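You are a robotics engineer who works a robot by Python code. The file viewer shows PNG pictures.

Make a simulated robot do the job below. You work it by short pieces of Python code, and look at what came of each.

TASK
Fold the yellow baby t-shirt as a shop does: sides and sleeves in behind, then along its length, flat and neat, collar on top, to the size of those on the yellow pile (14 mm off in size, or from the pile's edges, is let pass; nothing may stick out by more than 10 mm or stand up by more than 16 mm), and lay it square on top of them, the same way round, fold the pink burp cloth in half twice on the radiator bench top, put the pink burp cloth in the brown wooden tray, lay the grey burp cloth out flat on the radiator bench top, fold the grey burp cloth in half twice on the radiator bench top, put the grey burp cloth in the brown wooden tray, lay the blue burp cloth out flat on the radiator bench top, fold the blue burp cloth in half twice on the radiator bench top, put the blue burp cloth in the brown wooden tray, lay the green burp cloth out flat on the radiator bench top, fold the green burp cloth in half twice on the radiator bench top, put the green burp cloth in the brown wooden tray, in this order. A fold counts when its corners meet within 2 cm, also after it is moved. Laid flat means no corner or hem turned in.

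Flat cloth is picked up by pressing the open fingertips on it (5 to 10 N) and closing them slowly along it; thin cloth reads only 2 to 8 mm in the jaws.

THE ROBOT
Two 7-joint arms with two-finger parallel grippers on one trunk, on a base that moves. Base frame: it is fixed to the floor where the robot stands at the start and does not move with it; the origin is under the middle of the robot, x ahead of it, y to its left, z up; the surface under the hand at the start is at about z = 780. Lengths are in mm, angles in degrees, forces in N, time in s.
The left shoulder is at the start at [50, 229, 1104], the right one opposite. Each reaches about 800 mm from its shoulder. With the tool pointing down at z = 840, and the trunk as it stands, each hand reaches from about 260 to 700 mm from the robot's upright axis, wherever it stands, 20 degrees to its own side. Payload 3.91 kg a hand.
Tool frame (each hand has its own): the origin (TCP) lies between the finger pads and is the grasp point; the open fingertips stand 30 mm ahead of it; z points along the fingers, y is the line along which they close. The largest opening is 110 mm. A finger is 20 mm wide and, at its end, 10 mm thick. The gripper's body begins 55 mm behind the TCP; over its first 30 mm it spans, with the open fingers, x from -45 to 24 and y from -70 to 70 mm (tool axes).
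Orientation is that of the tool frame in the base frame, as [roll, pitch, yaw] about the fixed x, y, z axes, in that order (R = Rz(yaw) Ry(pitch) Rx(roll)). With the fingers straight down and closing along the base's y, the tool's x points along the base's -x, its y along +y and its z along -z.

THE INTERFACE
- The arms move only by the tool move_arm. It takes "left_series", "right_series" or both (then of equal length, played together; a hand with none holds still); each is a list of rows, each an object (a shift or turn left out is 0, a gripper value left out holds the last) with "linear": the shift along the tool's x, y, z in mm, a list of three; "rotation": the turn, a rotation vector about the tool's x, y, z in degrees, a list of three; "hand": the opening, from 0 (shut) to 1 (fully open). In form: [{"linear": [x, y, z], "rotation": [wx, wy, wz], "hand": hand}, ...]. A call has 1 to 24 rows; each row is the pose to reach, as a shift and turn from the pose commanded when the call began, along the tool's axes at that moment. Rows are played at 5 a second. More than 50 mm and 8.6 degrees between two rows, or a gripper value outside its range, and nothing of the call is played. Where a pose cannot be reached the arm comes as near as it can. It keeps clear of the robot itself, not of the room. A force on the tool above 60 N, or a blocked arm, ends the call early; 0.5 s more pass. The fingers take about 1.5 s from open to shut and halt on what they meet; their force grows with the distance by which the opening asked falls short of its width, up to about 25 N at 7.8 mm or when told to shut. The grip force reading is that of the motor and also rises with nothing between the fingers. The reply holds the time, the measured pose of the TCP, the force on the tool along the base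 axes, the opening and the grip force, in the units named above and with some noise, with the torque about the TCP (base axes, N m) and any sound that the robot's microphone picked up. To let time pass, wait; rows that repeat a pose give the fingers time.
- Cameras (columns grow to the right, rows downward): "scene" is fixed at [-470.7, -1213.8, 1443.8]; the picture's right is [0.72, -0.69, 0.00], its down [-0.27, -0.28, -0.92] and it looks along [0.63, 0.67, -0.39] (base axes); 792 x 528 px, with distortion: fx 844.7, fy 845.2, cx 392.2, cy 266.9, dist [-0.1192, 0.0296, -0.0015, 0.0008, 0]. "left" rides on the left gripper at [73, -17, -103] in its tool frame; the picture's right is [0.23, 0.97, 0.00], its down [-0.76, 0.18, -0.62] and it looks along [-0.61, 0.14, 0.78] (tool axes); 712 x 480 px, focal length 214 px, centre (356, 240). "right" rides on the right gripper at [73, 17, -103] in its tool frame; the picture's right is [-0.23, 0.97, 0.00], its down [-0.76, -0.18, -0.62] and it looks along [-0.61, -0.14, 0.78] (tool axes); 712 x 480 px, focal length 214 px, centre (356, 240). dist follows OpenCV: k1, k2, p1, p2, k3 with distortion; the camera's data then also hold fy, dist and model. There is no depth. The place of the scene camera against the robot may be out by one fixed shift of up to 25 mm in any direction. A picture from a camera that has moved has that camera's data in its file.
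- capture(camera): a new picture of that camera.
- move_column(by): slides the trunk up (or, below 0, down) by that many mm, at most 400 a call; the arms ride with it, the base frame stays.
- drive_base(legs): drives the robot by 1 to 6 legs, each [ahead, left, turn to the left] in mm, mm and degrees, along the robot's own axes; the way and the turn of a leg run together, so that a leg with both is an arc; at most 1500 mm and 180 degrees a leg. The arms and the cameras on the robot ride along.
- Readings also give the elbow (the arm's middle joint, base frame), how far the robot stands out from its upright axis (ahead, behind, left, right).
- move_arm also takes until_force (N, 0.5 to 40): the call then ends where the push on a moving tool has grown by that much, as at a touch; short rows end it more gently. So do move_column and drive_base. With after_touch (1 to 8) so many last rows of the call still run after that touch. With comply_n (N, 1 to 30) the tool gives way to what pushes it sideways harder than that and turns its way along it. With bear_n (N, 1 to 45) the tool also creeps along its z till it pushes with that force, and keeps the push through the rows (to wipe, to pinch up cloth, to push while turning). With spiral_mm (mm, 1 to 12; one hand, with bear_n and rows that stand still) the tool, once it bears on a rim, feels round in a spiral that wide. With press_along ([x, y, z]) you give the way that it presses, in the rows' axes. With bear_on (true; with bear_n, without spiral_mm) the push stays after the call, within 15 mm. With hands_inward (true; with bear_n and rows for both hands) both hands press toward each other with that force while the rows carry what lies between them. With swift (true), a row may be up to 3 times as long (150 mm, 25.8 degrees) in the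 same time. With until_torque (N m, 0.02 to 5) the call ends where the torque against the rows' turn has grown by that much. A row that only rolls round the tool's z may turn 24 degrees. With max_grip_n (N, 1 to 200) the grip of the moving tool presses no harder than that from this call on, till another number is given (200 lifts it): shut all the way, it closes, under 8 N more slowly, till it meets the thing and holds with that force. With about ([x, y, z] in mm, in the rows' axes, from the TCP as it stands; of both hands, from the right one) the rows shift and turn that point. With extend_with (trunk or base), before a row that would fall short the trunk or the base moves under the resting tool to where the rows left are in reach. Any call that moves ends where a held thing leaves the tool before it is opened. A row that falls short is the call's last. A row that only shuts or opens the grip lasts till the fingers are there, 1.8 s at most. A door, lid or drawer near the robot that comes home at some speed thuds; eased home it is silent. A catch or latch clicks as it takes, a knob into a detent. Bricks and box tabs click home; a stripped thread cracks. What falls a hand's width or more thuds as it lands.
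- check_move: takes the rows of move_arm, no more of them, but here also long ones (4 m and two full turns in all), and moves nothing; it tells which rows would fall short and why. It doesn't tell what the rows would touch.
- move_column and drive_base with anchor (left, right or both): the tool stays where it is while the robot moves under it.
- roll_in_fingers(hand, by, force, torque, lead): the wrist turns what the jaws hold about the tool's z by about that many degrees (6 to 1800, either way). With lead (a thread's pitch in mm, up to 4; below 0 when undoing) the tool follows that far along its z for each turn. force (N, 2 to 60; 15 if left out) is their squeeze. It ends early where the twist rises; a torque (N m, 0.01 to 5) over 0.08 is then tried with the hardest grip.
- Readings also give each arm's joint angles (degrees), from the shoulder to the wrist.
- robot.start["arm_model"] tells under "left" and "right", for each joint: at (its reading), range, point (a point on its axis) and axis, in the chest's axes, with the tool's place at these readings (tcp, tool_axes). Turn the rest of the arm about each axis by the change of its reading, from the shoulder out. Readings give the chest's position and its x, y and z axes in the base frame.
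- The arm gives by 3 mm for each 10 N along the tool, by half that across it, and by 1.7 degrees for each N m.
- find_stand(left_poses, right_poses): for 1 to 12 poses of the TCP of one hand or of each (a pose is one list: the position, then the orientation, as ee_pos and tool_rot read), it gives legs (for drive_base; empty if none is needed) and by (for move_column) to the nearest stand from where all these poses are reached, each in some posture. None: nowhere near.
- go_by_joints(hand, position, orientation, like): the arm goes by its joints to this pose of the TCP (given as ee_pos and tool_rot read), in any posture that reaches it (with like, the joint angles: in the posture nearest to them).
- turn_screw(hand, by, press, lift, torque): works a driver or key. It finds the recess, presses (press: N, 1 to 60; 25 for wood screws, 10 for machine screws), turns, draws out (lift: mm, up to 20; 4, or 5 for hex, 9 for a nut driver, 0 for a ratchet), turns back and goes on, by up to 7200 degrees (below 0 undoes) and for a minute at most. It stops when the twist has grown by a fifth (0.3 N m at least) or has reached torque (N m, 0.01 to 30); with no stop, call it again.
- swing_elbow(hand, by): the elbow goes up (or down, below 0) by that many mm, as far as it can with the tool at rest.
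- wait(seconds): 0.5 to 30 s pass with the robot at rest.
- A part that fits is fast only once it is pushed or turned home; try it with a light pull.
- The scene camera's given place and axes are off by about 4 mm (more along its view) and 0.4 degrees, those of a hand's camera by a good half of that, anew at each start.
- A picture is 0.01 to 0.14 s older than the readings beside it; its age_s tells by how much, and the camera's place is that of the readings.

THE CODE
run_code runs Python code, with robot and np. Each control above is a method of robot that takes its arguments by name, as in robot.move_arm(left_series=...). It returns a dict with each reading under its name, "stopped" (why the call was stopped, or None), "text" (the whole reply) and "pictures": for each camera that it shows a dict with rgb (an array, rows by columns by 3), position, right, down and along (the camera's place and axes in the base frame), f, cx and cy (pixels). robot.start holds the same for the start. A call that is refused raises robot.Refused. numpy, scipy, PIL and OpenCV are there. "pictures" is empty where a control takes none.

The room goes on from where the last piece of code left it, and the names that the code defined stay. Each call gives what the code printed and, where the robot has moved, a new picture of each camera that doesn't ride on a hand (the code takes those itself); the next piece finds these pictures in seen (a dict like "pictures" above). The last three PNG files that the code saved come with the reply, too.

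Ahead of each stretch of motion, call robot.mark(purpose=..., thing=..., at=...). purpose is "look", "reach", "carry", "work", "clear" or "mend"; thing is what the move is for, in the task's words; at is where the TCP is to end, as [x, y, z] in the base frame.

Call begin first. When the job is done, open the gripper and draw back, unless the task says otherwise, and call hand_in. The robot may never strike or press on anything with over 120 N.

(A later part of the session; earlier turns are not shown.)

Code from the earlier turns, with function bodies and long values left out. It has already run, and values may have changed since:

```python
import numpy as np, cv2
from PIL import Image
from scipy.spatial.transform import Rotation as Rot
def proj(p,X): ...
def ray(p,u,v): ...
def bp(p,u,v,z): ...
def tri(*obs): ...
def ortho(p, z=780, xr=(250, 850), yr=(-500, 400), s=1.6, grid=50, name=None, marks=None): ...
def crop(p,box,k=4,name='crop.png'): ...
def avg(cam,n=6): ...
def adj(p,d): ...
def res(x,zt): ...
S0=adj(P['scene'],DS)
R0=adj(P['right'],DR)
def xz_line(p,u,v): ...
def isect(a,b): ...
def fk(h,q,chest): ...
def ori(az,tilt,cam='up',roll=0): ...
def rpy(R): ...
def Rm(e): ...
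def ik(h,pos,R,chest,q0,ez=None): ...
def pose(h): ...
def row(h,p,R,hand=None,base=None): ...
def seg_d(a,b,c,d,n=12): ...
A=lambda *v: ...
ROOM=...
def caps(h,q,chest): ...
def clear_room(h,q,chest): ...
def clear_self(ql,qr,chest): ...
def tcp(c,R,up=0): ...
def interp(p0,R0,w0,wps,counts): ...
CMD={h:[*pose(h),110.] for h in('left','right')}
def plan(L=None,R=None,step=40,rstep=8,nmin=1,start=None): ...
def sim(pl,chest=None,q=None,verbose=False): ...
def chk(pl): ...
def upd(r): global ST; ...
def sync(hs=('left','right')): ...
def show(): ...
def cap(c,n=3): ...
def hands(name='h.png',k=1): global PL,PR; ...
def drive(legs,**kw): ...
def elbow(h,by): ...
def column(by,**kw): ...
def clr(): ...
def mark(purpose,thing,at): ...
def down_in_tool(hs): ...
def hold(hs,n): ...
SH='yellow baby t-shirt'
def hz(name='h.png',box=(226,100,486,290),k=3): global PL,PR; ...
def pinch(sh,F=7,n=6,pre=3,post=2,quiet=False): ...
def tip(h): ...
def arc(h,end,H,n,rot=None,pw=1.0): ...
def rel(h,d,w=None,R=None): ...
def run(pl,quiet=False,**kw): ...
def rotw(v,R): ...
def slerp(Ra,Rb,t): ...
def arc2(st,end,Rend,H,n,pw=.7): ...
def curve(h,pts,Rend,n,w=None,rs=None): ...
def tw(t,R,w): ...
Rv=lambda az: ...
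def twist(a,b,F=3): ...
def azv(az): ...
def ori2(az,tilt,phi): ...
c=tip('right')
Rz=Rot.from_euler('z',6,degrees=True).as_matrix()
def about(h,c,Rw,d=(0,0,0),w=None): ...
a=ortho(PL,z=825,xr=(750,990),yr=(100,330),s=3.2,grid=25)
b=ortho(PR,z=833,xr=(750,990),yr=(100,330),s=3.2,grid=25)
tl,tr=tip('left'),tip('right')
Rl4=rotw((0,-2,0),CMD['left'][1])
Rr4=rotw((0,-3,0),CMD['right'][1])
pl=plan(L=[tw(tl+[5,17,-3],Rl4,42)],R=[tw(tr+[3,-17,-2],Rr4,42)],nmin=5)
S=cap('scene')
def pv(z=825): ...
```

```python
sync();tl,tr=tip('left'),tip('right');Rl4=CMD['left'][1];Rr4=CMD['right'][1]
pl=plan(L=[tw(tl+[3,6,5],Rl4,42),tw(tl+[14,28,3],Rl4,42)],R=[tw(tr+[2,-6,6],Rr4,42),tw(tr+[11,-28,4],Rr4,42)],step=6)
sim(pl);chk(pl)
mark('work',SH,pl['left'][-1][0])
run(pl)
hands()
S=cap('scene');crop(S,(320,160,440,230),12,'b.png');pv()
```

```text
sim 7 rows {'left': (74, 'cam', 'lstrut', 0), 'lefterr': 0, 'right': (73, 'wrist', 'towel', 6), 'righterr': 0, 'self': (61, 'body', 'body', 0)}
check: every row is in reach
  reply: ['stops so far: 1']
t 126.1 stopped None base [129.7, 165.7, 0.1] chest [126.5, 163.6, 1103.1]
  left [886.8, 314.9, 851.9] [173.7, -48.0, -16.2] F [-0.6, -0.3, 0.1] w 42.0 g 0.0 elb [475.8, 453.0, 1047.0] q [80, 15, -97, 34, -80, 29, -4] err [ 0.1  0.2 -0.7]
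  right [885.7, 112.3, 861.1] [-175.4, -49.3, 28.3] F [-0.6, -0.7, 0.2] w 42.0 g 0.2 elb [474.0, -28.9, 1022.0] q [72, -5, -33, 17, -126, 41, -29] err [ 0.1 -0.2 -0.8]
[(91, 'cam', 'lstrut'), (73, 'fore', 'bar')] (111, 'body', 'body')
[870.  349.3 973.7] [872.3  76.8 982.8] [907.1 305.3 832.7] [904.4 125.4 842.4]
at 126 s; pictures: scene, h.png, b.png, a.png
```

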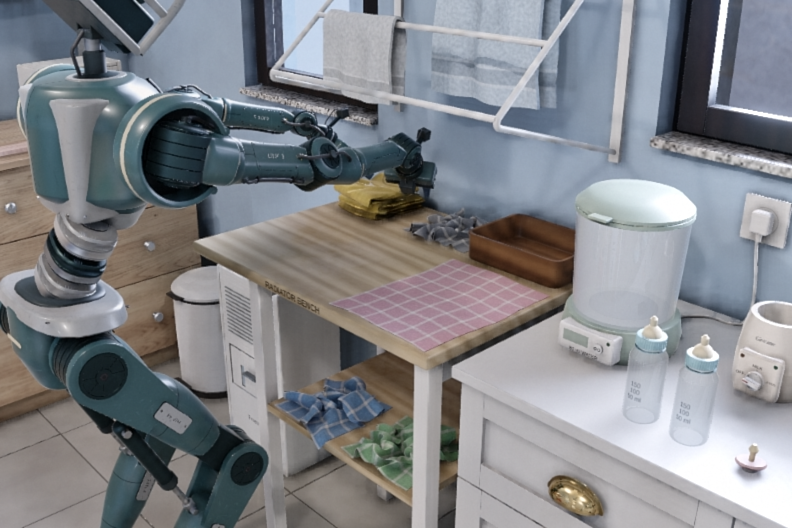

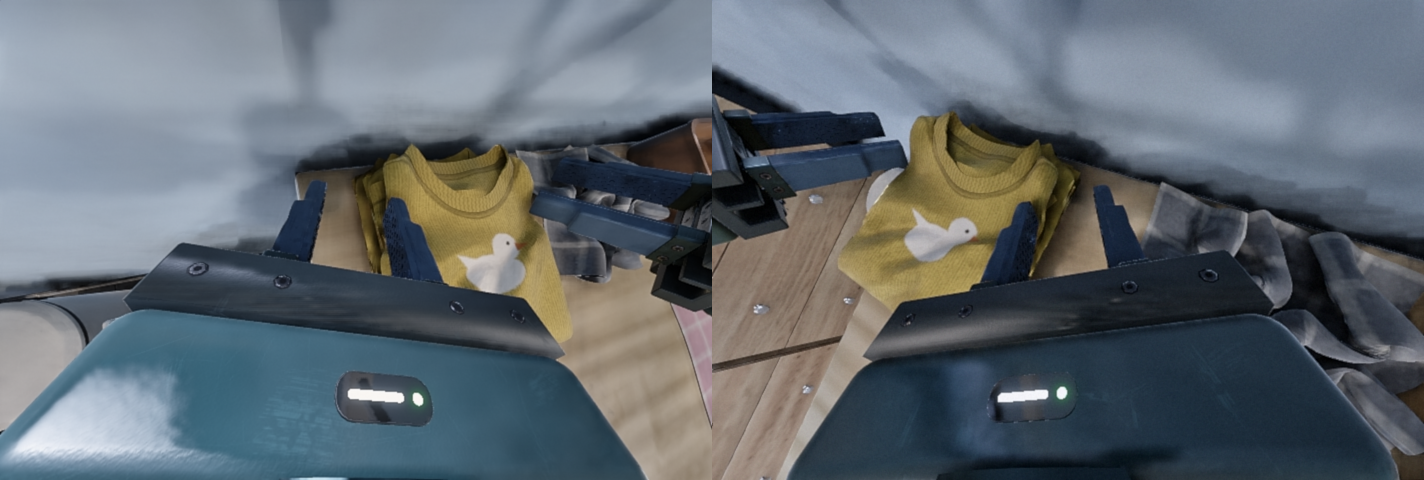

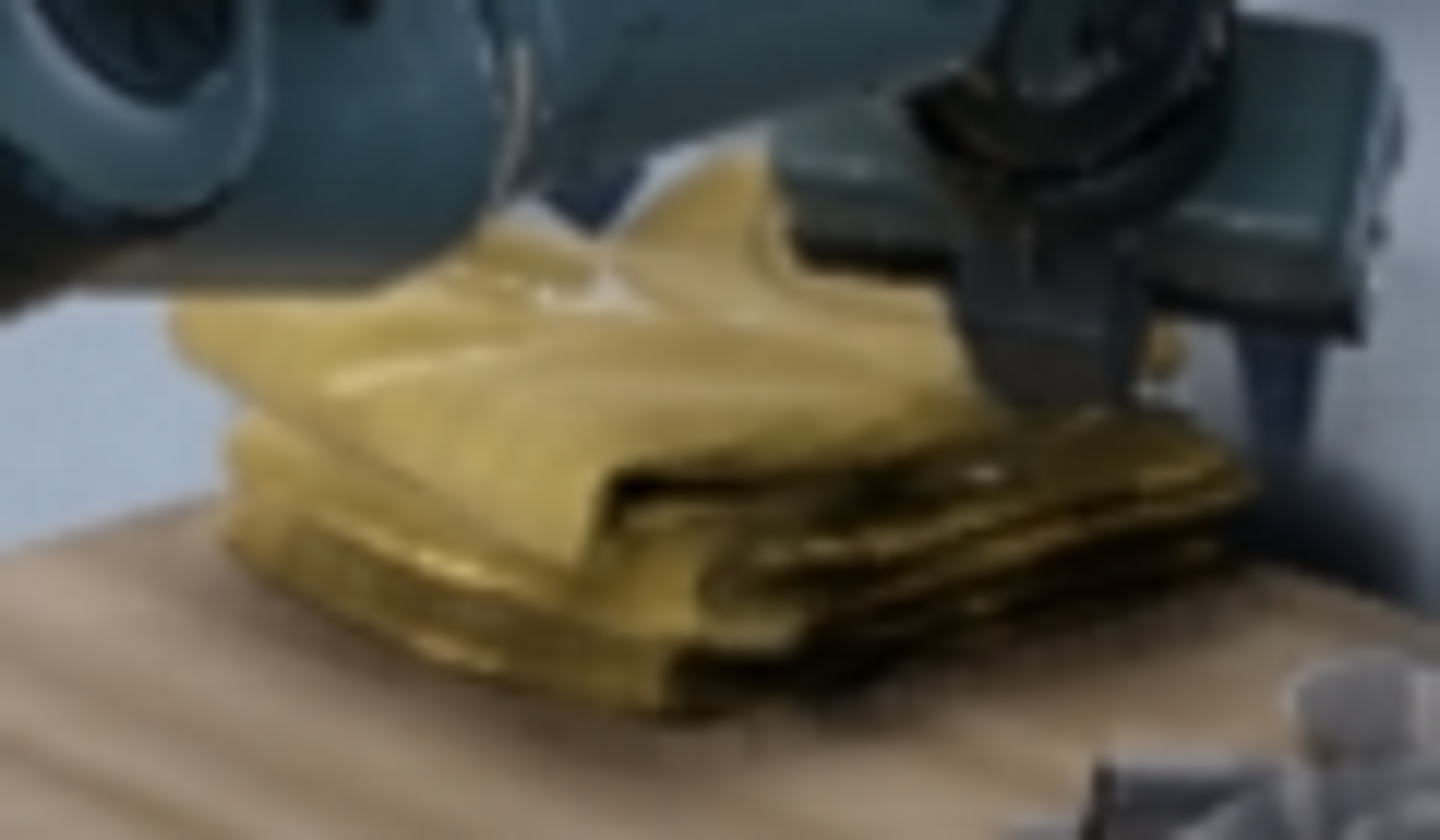

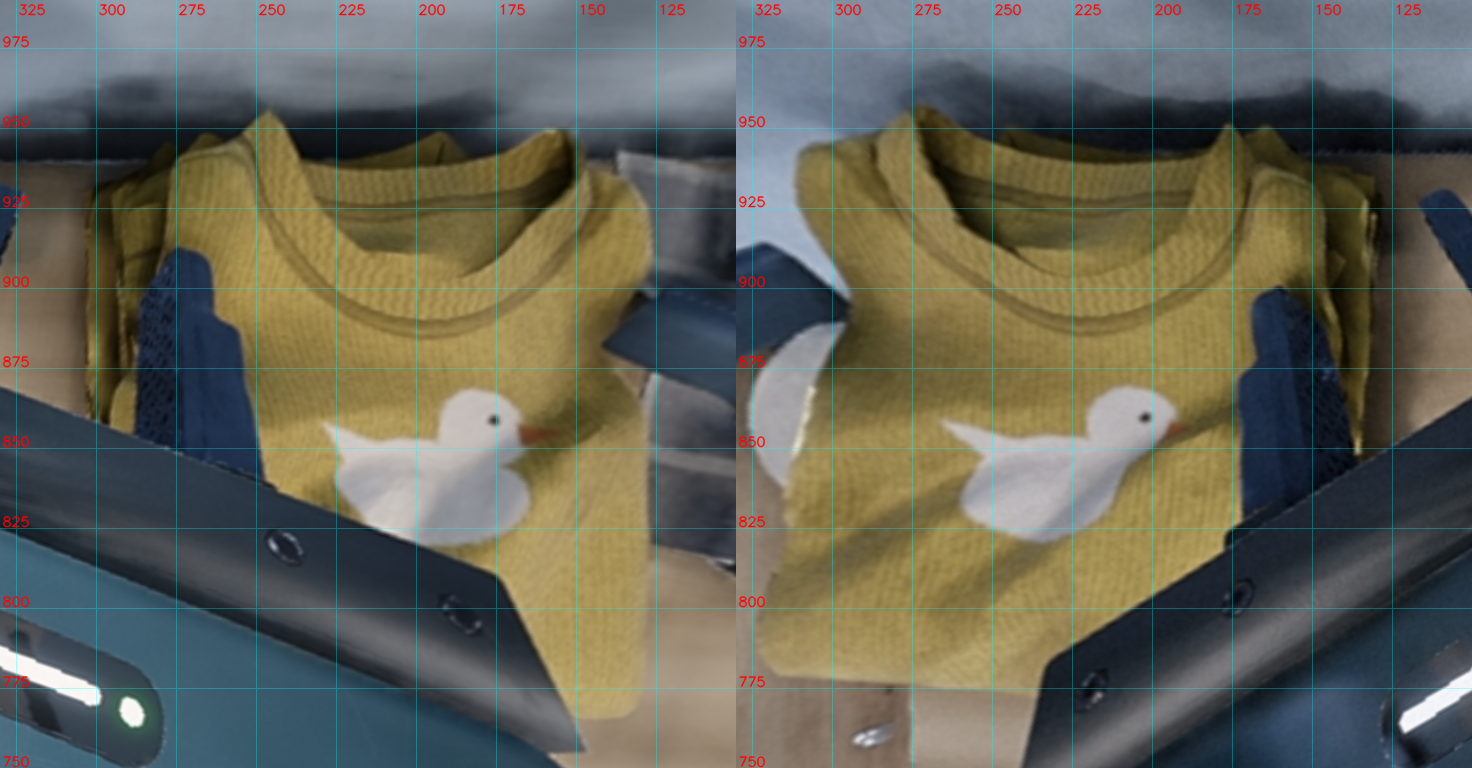

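```python
sync();tl,tr=tip('left'),tip('right')
Rl5=ori(-60,42);Rr5=ori(60,42)
pl=plan(L=[tw(tl+[-5,5,22],Rl4,42),tw((830,330,868),Rl5,42)],R=[tw(tr+[-5,-5,22],Rr4,42),tw((810,105,876),Rr5,42)],step=20)
sim(pl);chk(pl)
```

```text
sim 8 rows {'left': (85, 'cam', 'lstrut', 1), 'lefterr': 0, 'right': (16, 'wrist', 'towel', 7), 'righterr': 0, 'self': (116, 'body', 'body', 0)}
check: every row is in reach
at 126 s; pictures: scene
```

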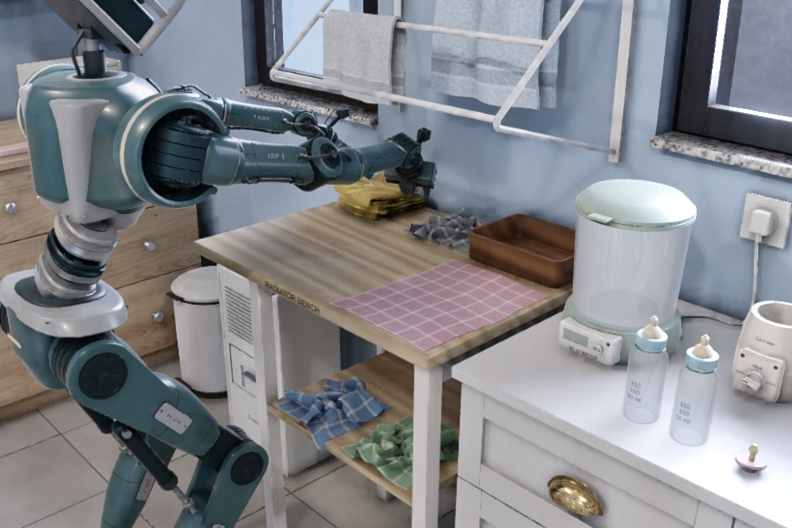

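```python
print(tri((S0,405,103),(R0,605,336.6)))
for uv in((539,109),(556,108),(432,92),(391,103),(323,85)):
    o,d=ray(S0,*uv);print(uv,[(o+d*(x-o[0])/d[0]).round() for x in(665,745,825)])
o,d=ray(S0,545,43.5);print('bar2 end',(o+d*(-367-o[1])/d[1]).round())
o,d=ray(S0,583,0);print('up strut',(o+d*(-367-o[1])/d[1]).round())
```

```text
(array([ 769.2,   29.8, 1085.2]), [1.7, 1.7])
(539, 109) [array([ 665., -393., 1155.]), array([ 745., -334., 1134.]), array([ 825., -275., 1112.])]
(556, 108) [array([ 665., -427., 1162.]), array([ 745., -370., 1141.]), array([ 825., -314., 1121.])]
(432, 92) [array([ 665., -146., 1146.]), array([ 745.,  -70., 1125.]), array([ 825.,    7., 1103.])]
(391, 103) [array([ 665.,  -36., 1109.]), array([ 745.,   49., 1084.]), array([ 825.,  133., 1060.])]
(323, 85) [array([ 665.,  175., 1115.]), array([ 745.,  274., 1091.]), array([ 825.,  373., 1067.])]
bar2 end [ 705. -367. 1256.]
up strut [ 807. -367. 1322.]
at 126 s; pictures: none, as the robot has not moved
```

```python
ROOM['towel']=(A(835,-315,1135),A(835,0,1135),30);ROOM['towel2']=(A(740,25,1117),A(740,225,1117),32)
Rl5=ori(-50,50);Rr5=ori(45,52)
pl=plan(L=[tw(tl+[-5,5,20],Rl4,42),tw((825,335,865),Rl5,42)],R=[tw(tr+[-5,-5,20],Rr4,42),tw((790,95,868),Rr5,42)],step=20)
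sim(pl);chk(pl)
mark('clear',SH,pl['left'][-1][0])
run(pl)
hands()
S=cap('scene');crop(S,(320,160,440,230),12,'b.png');pv(832)
```

```text
sim 8 rows {'left': (86, 'cam', 'lstrut', 1), 'lefterr': 0, 'right': (31, 'wrist', 'towel2', 2), 'righterr': 0, 'self': (116, 'body', 'body', 0)}
check: every row is in reach
  reply: ['stops so far: 1']
t 128.4 stopped None base [129.7, 165.7, 0.1] chest [126.5, 163.6, 1103.4]
  left [809.4, 352.4, 884.6] [-179.2, -50.2, -50.8] F [0.0, -0.2, -0.3] w 42.0 g 0.1 elb [431.8, 559.0, 1042.9] q [76, 36, -83, 58, -67, 41, -44] err [-0.8 -0.2  0.3]
  right [773.0, 77.9, 887.1] [-179.8, -52.0, 44.8] F [-0.4, -0.8, -0.3] w 42.0 g 0.0 elb [409.1, -155.1, 917.1] q [48, 19, -35, 77, -125, 60, -18] err [-0.3 -0.4  0.6]
[(117, 'cam', 'lstrut'), (53, 'cam', 'towel2')] (211, 'fing', 'fing')
[ 801.3  387.7 1006.8] [ 759.8   40.6 1008.2] [825. 335. 865.] [790.  95. 868.]
at 128 s; pictures: scene, h.png, b.png, a.png
```

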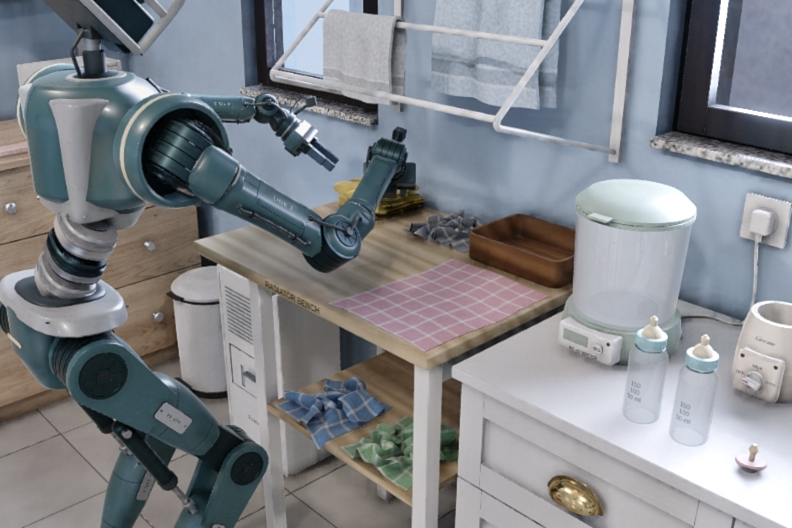

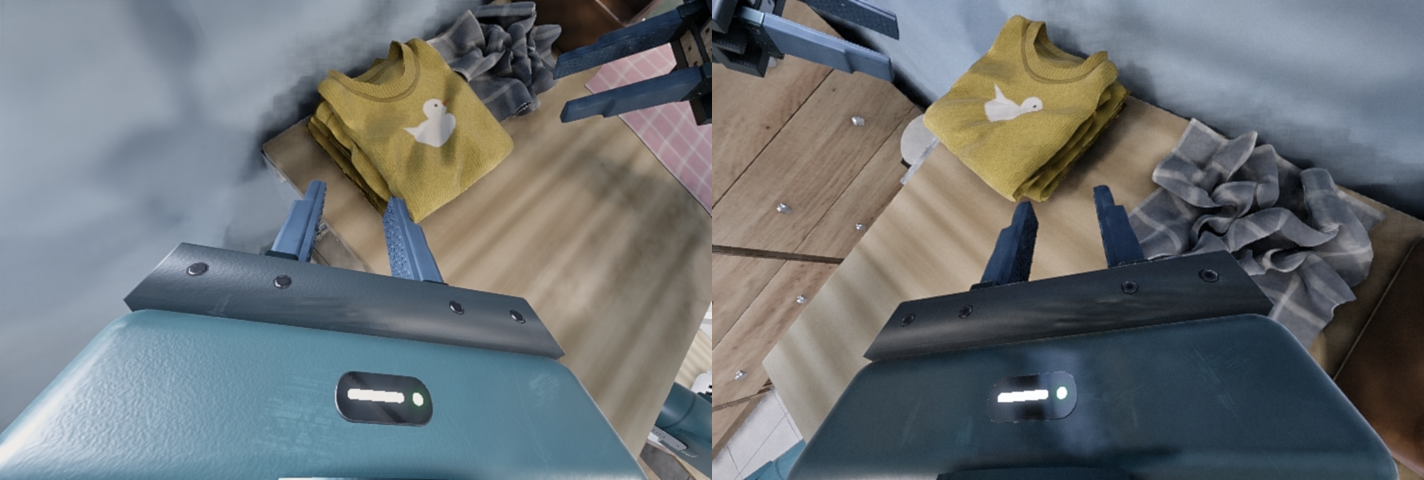

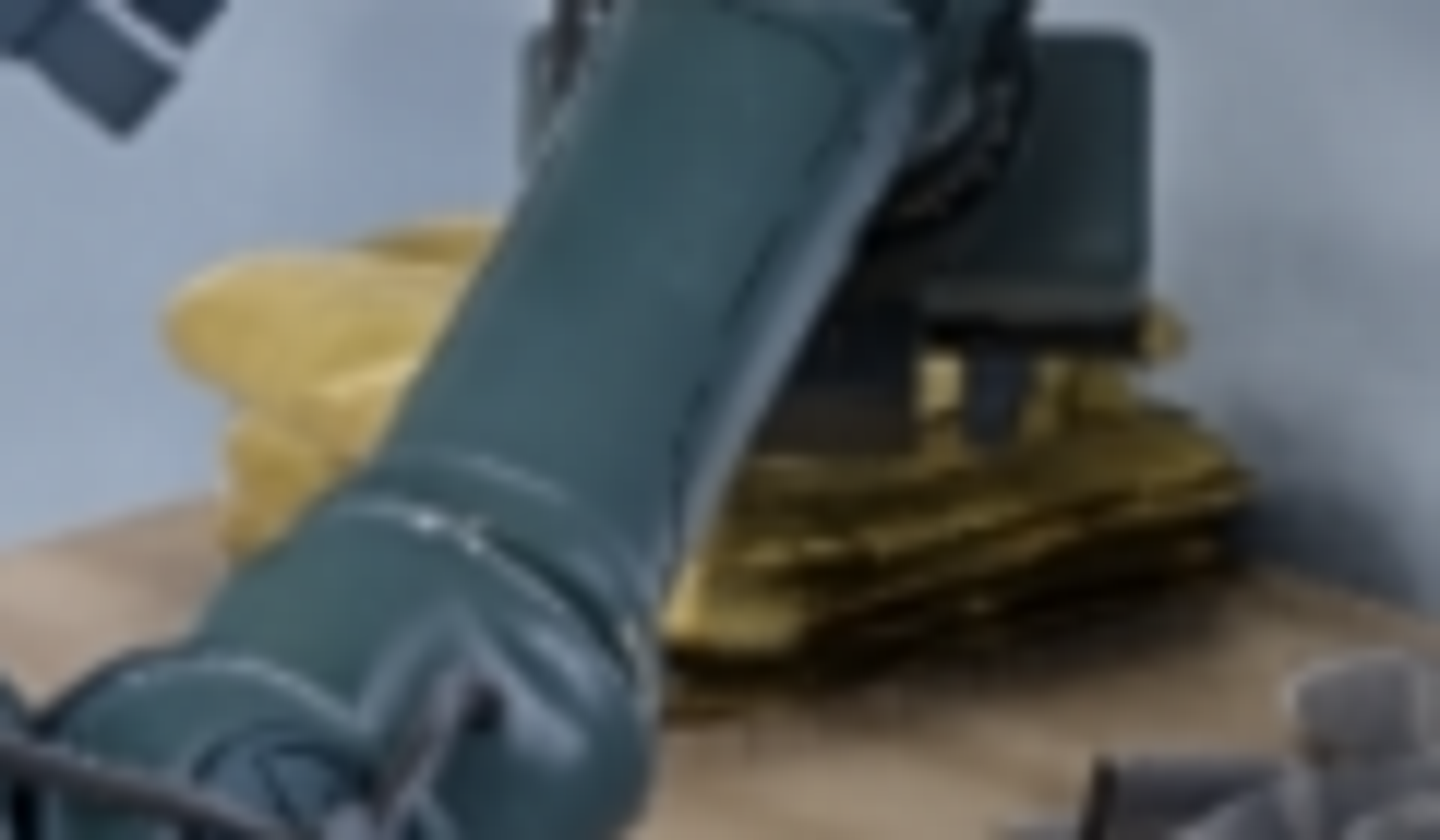

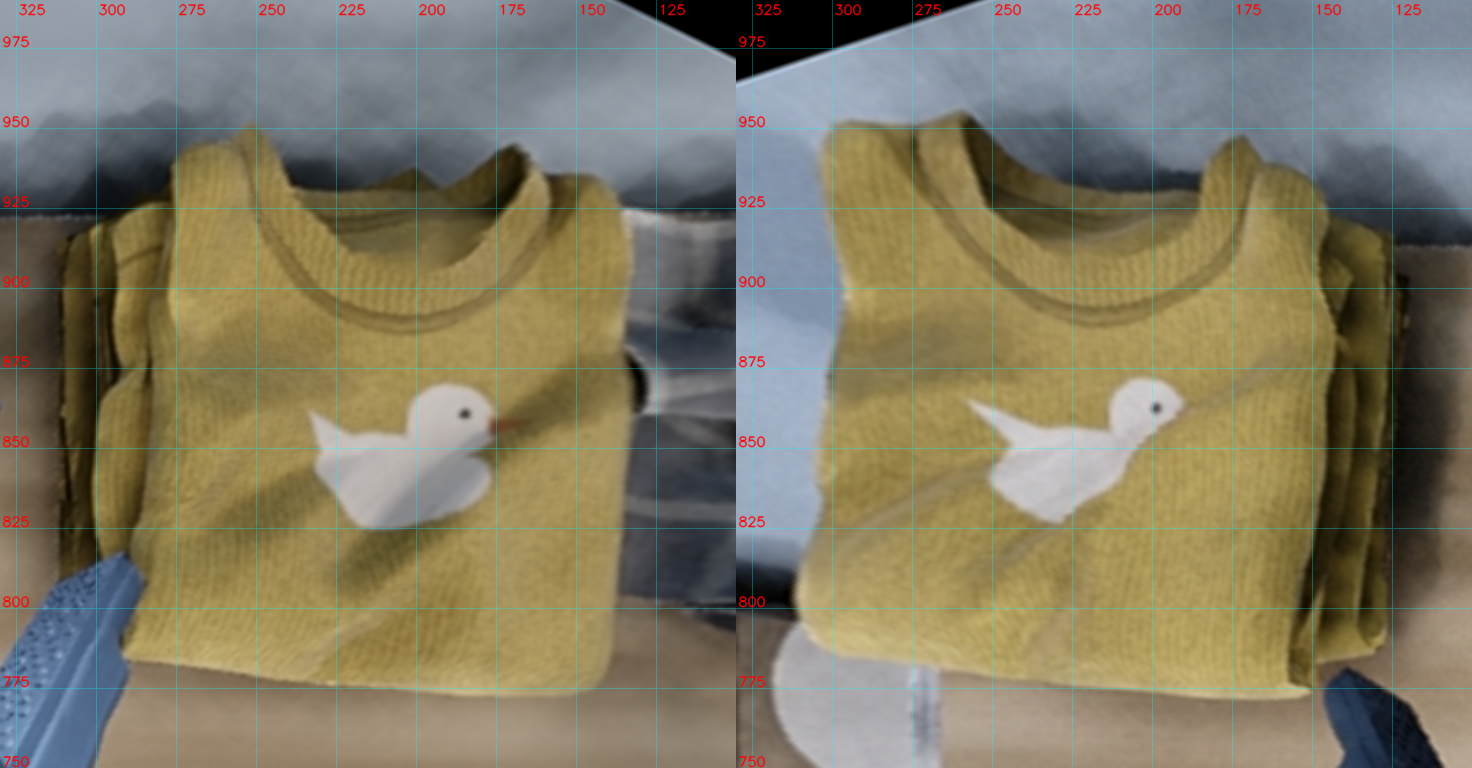

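```python
from scipy import ndimage as ndi
import matplotlib; matplotlib.use('Agg'); import matplotlib.pyplot as plt
def shift(p,d): q=dict(p);q['position']=np.asarray(p['position'])+np.asarray(d,float);return q
def sweep(p1,p2,xr,yr,zs,s=1.5,sig=5):
    cost=[]
    for z in zs:
        f=[]
        for p in(p1,p2):
            g=ortho(p,z=z,xr=xr,yr=yr,s=s,grid=0).astype(np.float32);g=np.log(g+15)
            g=ndi.gaussian_filter(g,(1,1,0))-ndi.gaussian_filter(g,(7,7,0));f.append(g)
        G=lambda a:ndi.gaussian_filter(a.sum(2),sig)
        cost.append(G(f[0]*f[1])/np.sqrt(G(f[0]**2)*G(f[1]**2)+1e-7))
    c=np.array(cost);c=ndi.gaussian_filter(c,(1,3,3));return np.array(zs)[c.argmax(0)],c.max(0)
def hmap(p1,p2,xr,yr,zs,name='a.png',thr=.45,vr=None):
    Z,Cc=sweep(p1,p2,xr,yr,zs)
    fig,ax=plt.subplots(figsize=(11,9));im=ax.imshow(np.where(Cc>thr,Z,np.nan),extent=(yr[1],yr[0],xr[0],xr[1]),cmap='turbo',vmin=(vr or zs)[0],vmax=(vr or zs)[-1]);plt.colorbar(im);ax.grid(alpha=.3);plt.tight_layout();plt.savefig(name,dpi=90);plt.close();return Z,Cc
PL=cap('left',8);PR=cap('right',8)
def pp(p,x,y,z): return (p,*proj(p,[x,y,z]))
PRs=shift(PR,(0,0,-8))
for nm,a,b in[('eye',(861,185),(862.5,198.5)),('tail',(862,233),(865,258)),('band',(887,205),(888,218)),('ltip',(951,252),(955,258)),('rtip',(945,169),(948,171)),('lshoulder',(936,276),(948,304)),('rshoulder',(930,139),(930,147)),('lfold',(787,290),(795,310)),('rfold',(777,143),(776,156))]:
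    print(nm,tri(pp(PL,*a,832),pp(PRs,*b,832)))
print('table far edge L',bp(PL,*proj(PL,[923,320,832]),779).round(),'R',bp(PRs,*proj(PRs,[913,110,832]),779).round())
Z,Cc=hmap(PL,PRs,(760,970),(115,320),np.arange(805,870,1.5))
crop(PL,(290,20,530,230),5,'b.png');crop(PR,(200,5,440,215),5,'c.png')
```

```text
Traceback (most recent call last):
  File "code53", line 3, in <module>
    import matplotlib; matplotlib.use('Agg'); import matplotlib.pyplot as plt
    ^^^^^^^^^^^^^^^^^
ModuleNotFoundError: No module named 'matplotlib'
at 128 s; pictures: none, as the robot has not moved
```

```python
from scipy import ndimage as ndi
def shift(p,d): q=dict(p);q['position']=np.asarray(p['position'])+np.asarray(d,float);return q
def sweep(p1,p2,xr,yr,zs,s=1.5,sig=5):
    cost=[]
    for z in zs:
        f=[]
        for p in(p1,p2):
            g=ortho(p,z=z,xr=xr,yr=yr,s=s,grid=0).astype(np.float32);g=np.log(g+15)
            g=ndi.gaussian_filter(g,(1,1,0))-ndi.gaussian_filter(g,(7,7,0));f.append(g)
        G=lambda a:ndi.gaussian_filter(a.sum(2),sig)
        cost.append(G(f[0]*f[1])/np.sqrt(G(f[0]**2)*G(f[1]**2)+1e-7))
    c=np.array(cost);c=ndi.gaussian_filter(c,(1,3,3));return np.array(zs)[c.argmax(0)],c.max(0)
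def hmap(p1,p2,xr,yr,zs,name='a.png',thr=.45,k=3,stp=15):
    Z,Cc=sweep(p1,p2,xr,yr,zs);u=((Z-zs[0])/(zs[-1]-zs[0])*255).astype(np.uint8)
    im=cv2.applyColorMap(u,cv2.COLORMAP_TURBO)[...,::-1].copy();im[Cc<thr]=40;im=cv2.resize(im,None,fx=k,fy=k,interpolation=cv2.INTER_NEAREST)
    for x in range(int(xr[0])+8,int(xr[1]),stp):
        r=int((xr[1]-x)*1.5);cv2.putText(im,str(x),(0,r*k),0,.4,(255,255,255),1)
        for y in range(int(yr[0])+8,int(yr[1])-5,stp):
            c=int((yr[1]-y)*1.5)
            if Cc[r,c]>thr:cv2.putText(im,'%d'%Z[r,c],(c*k-12,r*k+4),0,.42,(0,0,0),1,cv2.LINE_AA)
    for y in range(int(yr[0])+8,int(yr[1]),stp):cv2.putText(im,str(y),(int((yr[1]-y)*1.5)*k-12,12),0,.4,(255,255,255),1)
    Image.fromarray(im).save(name);return Z,Cc
PL=cap('left',8);PR=cap('right',8)
def pp(p,x,y,z): return (p,*proj(p,[x,y,z]))
PRs=shift(PR,(0,0,-8))
for nm,a,b in[('eye',(861,185),(862.5,198.5)),('tail',(862,233),(865,258)),('band',(887,205),(888,218)),('ltip',(951,252),(955,258)),('rtip',(945,169),(948,171)),('lshoulder',(936,276),(948,304)),('rshoulder',(930,139),(930,147)),('lfold',(787,290),(795,310)),('rfold',(777,143),(776,156))]:
    print(nm,tri(pp(PL,*a,832),pp(PRs,*b,832)))
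print('table far edge L',bp(PL,*proj(PL,[923,320,832]),779).round(),'R',bp(PRs,*proj(PRs,[913,110,832]),779).round())
Z,Cc=hmap(PL,PRs,(760,970),(115,320),np.arange(805,870,1.5))
crop(PL,(290,20,530,230),5,'b.png');crop(PR,(200,5,440,215),5,'c.png')
```

```text
eye (array([858.7, 192.5, 838.4]), [0.1, 0.1])
tail (array([857.9, 243.2, 843.5]), [0.1, 0.1])
band (array([883.7, 211.6, 838.2]), [0.3, 0.3])
ltip (array([950.1, 253.5, 834.8]), [1.1, 1.1])
rtip (array([945.2, 169.6, 833.2]), [0.9, 0.9])
lshoulder (array([930.2, 282.3, 844.2]), [2.8, 2.8])
rshoulder (array([926.8, 144.8, 835.7]), [0.4, 0.4])
lfold (array([790.4, 295. , 841.6]), [2.6, 2.6])
rfold (array([776.6, 151.7, 838.1]), [1.2, 1.2])
table far edge L [960. 300. 779.] R [961. 132. 779.]
at 128 s; pictures: a.png, b.png, c.png
```

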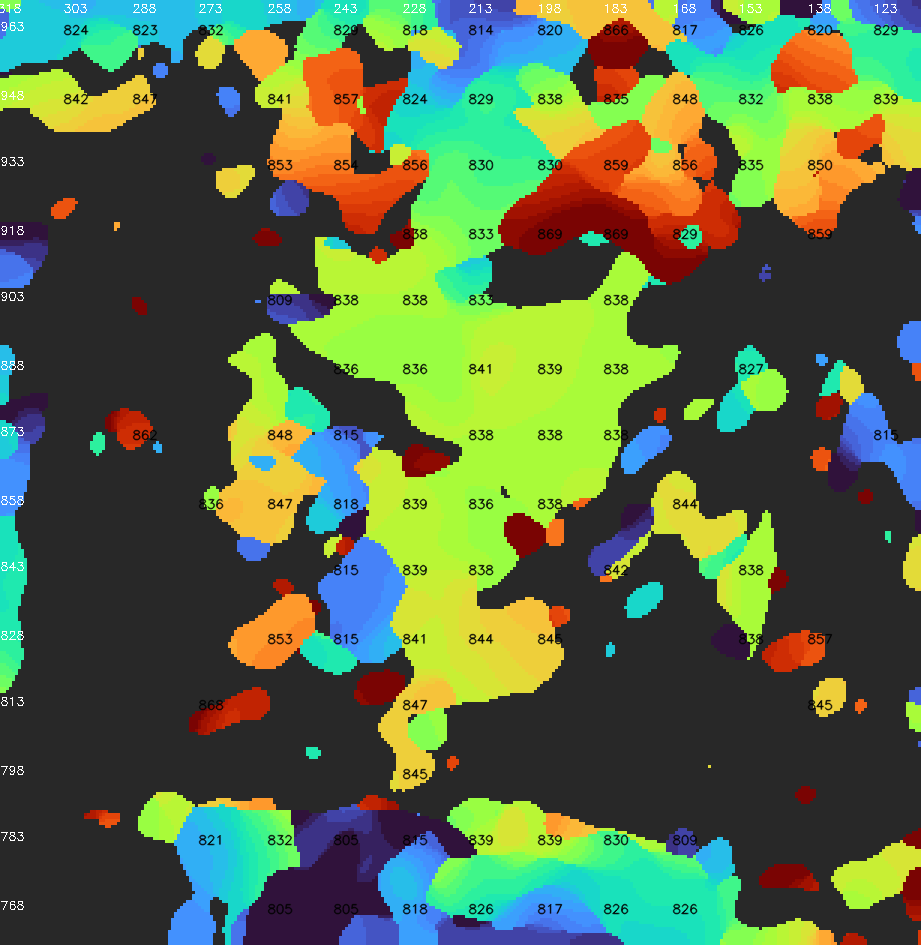

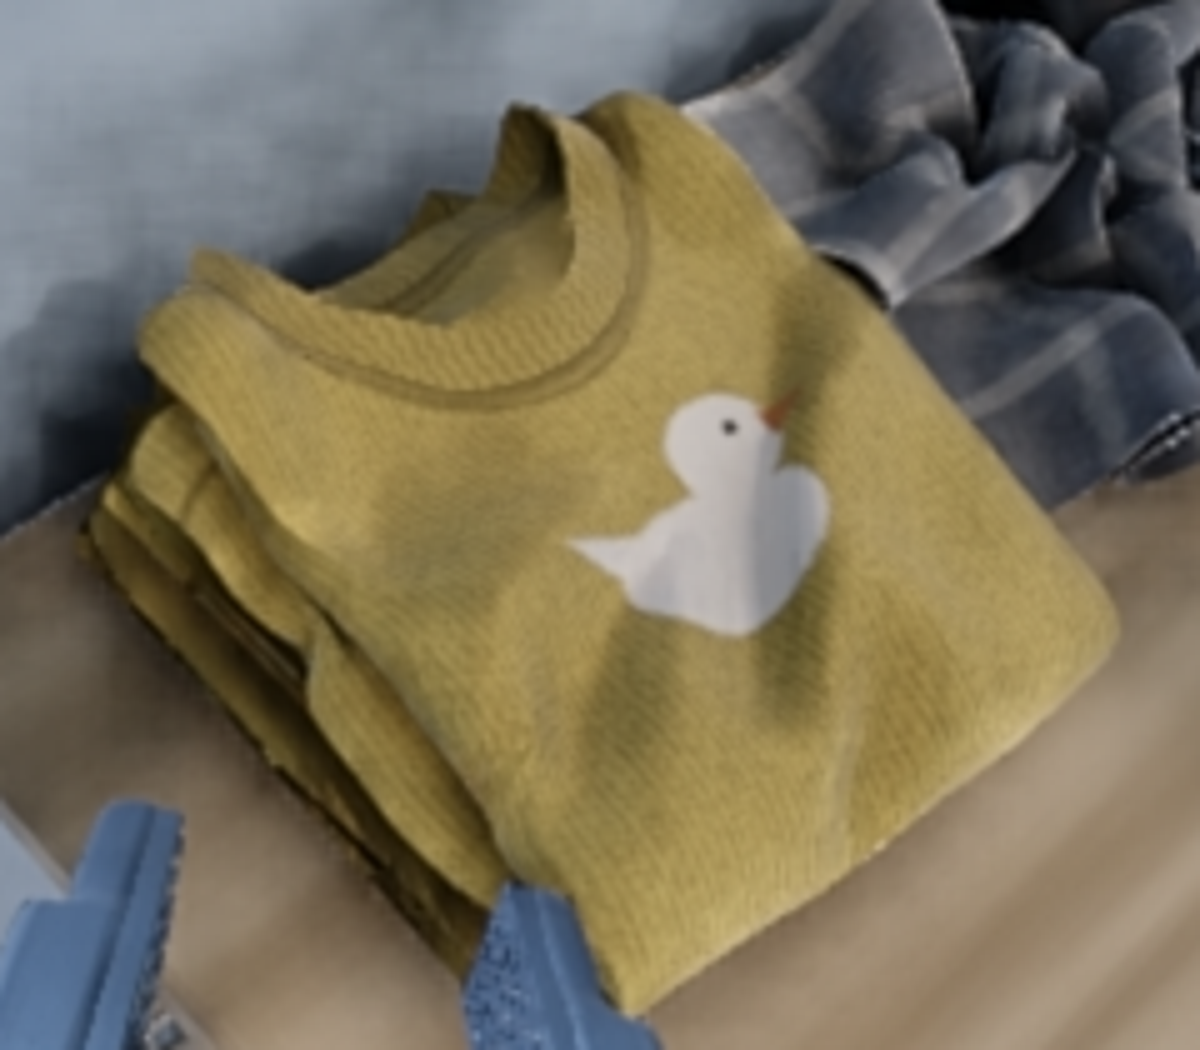

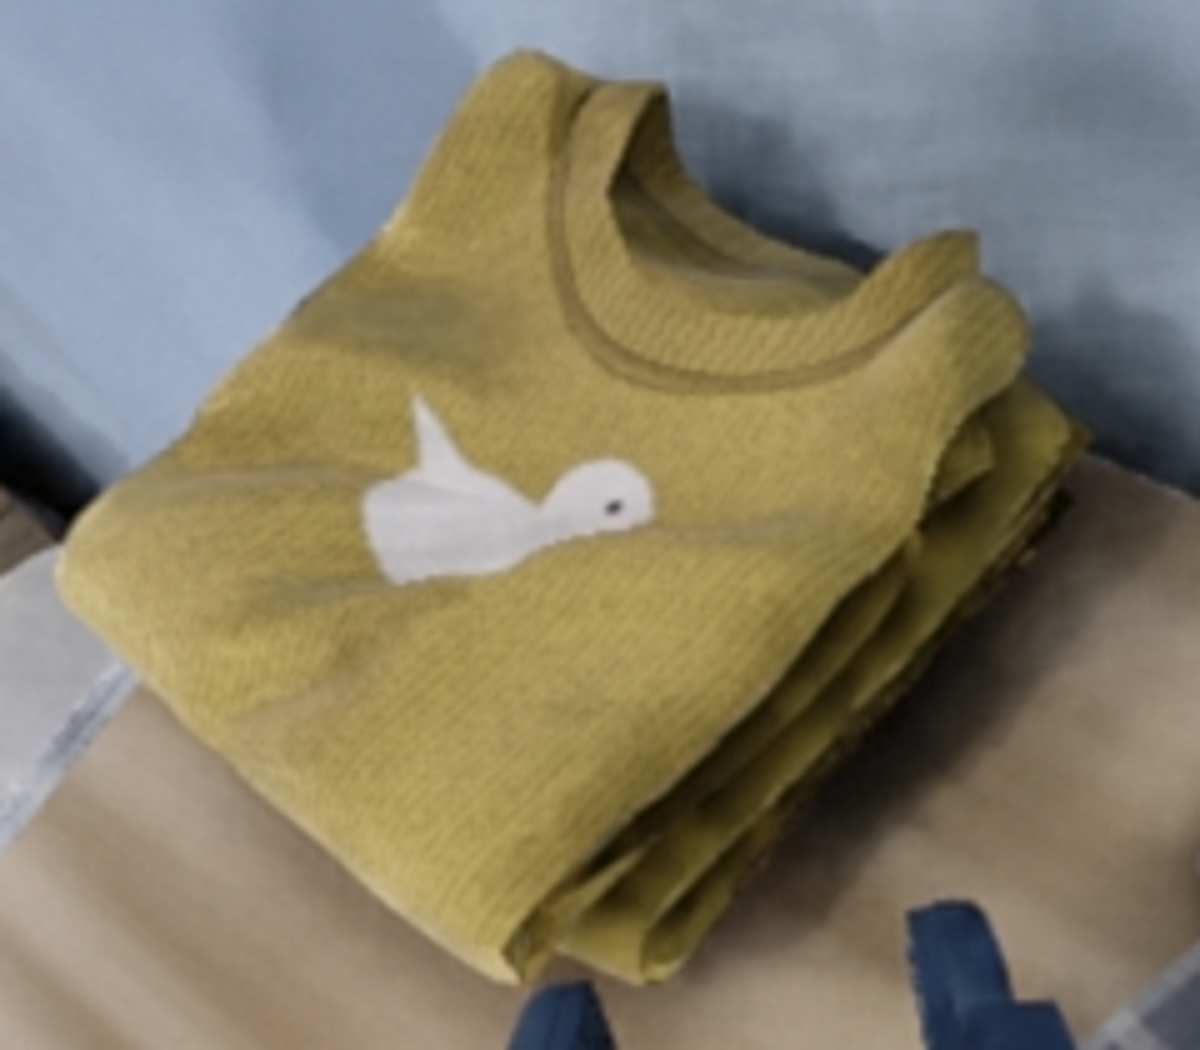

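```python
elbow('right',90)
Rp=ori(-8,42)
pl=plan(L=[tw((815,270,880),ori(-25,46),70),(tcp((797,224),Rp,78),Rp,85),(tcp((797,224),Rp,55),Rp,85)],R=[tw((700,20,870),ori(35,48),30),tw((560,-30,860),ori(25,42),24),tw((530,-40,860),ori(20,40),24)],step=35)
sim(pl);chk(pl)
mark('reach',SH,pl['left'][-1][0])
run(pl,quiet=True)
mark('work',SH,pl['left'][-1][0]+[0,-7,-15])
run(plan(L=[(tcp((797,224),Rp,30),Rp,85)],step=5),until_force=4)
print(tip('left'))
hands()
S=cap('scene');crop(S,(320,160,440,230),12,'b.png')
```

```text
t 129.8 stopped None base [129.7, 165.6, 0.1] chest [126.5, 163.8, 1102.2]
  left [809.8, 352.4, 884.6] [-179.3, -50.2, -50.6] F [-0.4, -0.1, -0.2] w 42.0 g 0.1 elb [431.8, 559.0, 1042.9] q [76, 36, -83, 58, -67, 42, -44] err [-0.4 -0.2  0.3]
  right [774.2, 77.7, 887.1] [-179.9, -52.1, 45.1] F [-0.6, -0.8, -0.4] w 42.0 g 0.0 elb [432.1, -214.9, 1009.0] q [69, 32, -74, 77, -104, 38, -6] err [ 0.9 -0.6  0.6]
sim 10 rows {'left': (19, 'wrist', 'lstrut', 7), 'lefterr': 0, 'right': (50, 'cam', 'towel2', 0), 'righterr': 0, 'self': (200, 'body', 'fing', 4)}
check: every row is in reach
  reply: ['stops so far: 1']
  reply: ['stops so far: 1', "stopped in row 5 (left hand): the force on the tool changed by as much as was asked; the commanded pose now lies on the row's line, as far along as the tool got"]
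t 134.0 stopped stopped in row 5 (left hand): the force on the tool changed by as much as was asked; the commanded pose now lies on the row's line, as far along as the tool got base [129.7, 165.6, 0.1] chest [126.3, 163.7, 1103.4]
  left [782.4, 225.8, 852.8] [179.9, -42.7, -8.2] F [-0.3, 0.2, 2.7] w 84.5 g 0.0 elb [476.9, 468.0, 1085.1] q [88, 18, -108, 73, -129, 48, 69] err [0. 0. 0.]
  right [512.2, -47.7, 884.0] [179.8, -40.1, 20.4] F [-0.1, -0.7, 0.2] w 23.0 g 0.0 elb [264.1, -358.1, 1049.0] q [55, 74, -72, 142, -141, 62, 56] err [ 0.3 -1.1  1. ]
[(53, 'fore', 'lstrut'), (116, 'cam', 'bar')] (244, 'body', 'fing')
[802.52929096 222.84642417 830.75259573]
at 134 s; pictures: scene, h.png, b.png
```

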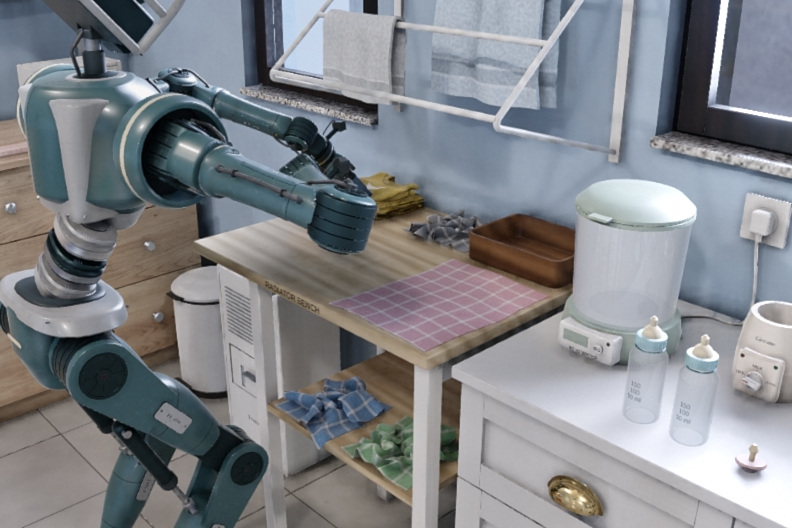

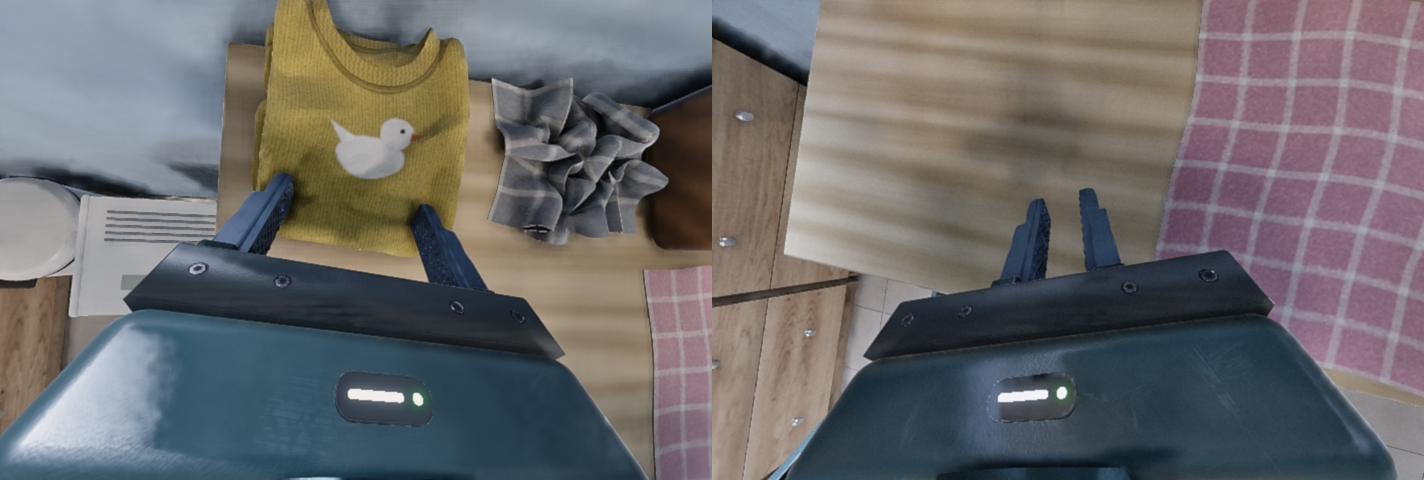

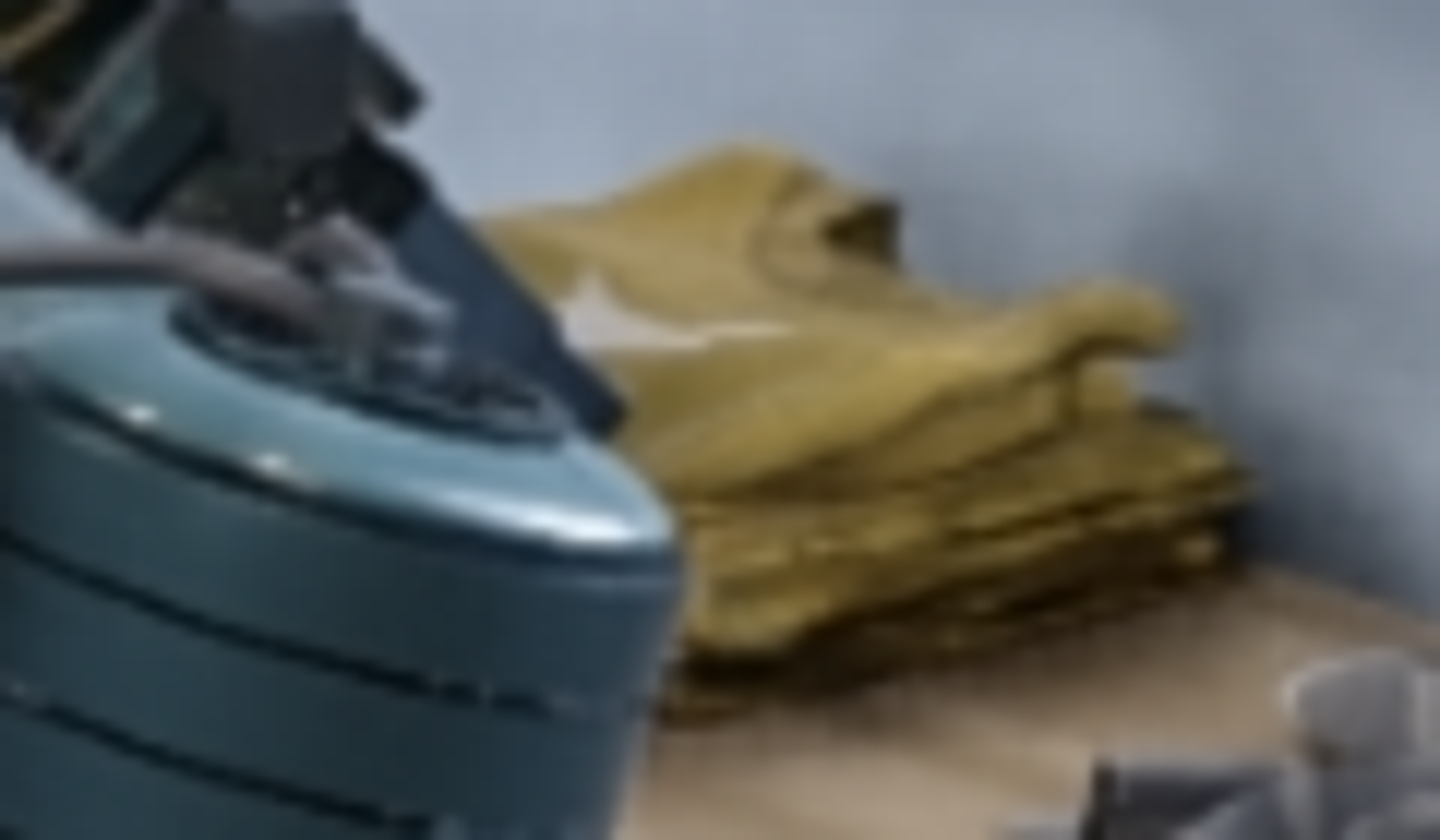

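```python
p,R,w=CMD['left']
run({'left':[(p,R,w),(p+A(0,-3.5,0),R,w),(p+A(0,-7,0),R,w),(p+A(0,-7,0),R,w)]},bear_n=6,press_along=down_in_tool(['left']))
print(tip('left'))
hands()
Rq=ori(-6,50)
pl=plan(L=[tw(tip('left')+[0,0,28],ori(-7,47),95),(tcp((905,216),Rq,76),Rq,100),(tcp((912,216),Rq,60),Rq,100)],step=25)
sim(pl,verbose=True);chk(pl)
```

```text
reply: ['stops so far: 1']
t 135.1 stopped None base [129.7, 165.7, 0.1] chest [126.1, 163.9, 1103.5]
  left [782.5, 221.3, 851.8] [-179.9, -42.8, -8.2] F [-0.9, 3.3, 5.8] w 84.5 g 0.1 elb [478.0, 464.0, 1084.0] q [87, 17, -108, 73, -129, 48, 70] err [0. 0. 0.]
  right [512.1, -47.5, 884.2] [179.7, -40.1, 20.4] F [-0.2, -0.8, 0.0] w 23.0 g 0.0 elb [264.1, -358.1, 1049.0] q [55, 74, -72, 142, -141, 62, 56] err [ 0.2 -0.9  1.2]
[(54, 'fore', 'lstrut'), (116, 'cam', 'bar')] (240, 'body', 'fing')
[802.6822829  218.4445893  829.78813759]
0 left [  88.   18. -107.   75. -132.   50.   73.] [ 477.  469. 1089.] (48, 'fore', 'lstrut', 0)
4 left [  87.   10. -106.   56. -128.   43.   64.] [ 484.  427. 1081.] (24, 'cam', 'lstrut', 4)
7 left [  81.   -5. -100.   22. -115.   33.   40.] [ 479.  349. 1050.] (26, 'cam', 'lstrut', 7)
sim 8 rows {'left': (12, 'cam', 'lstrut', 6), 'lefterr': 0, 'self': (240, 'body', 'fing', 0)}
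check: every row is in reach
at 137 s; pictures: scene, h.png
```

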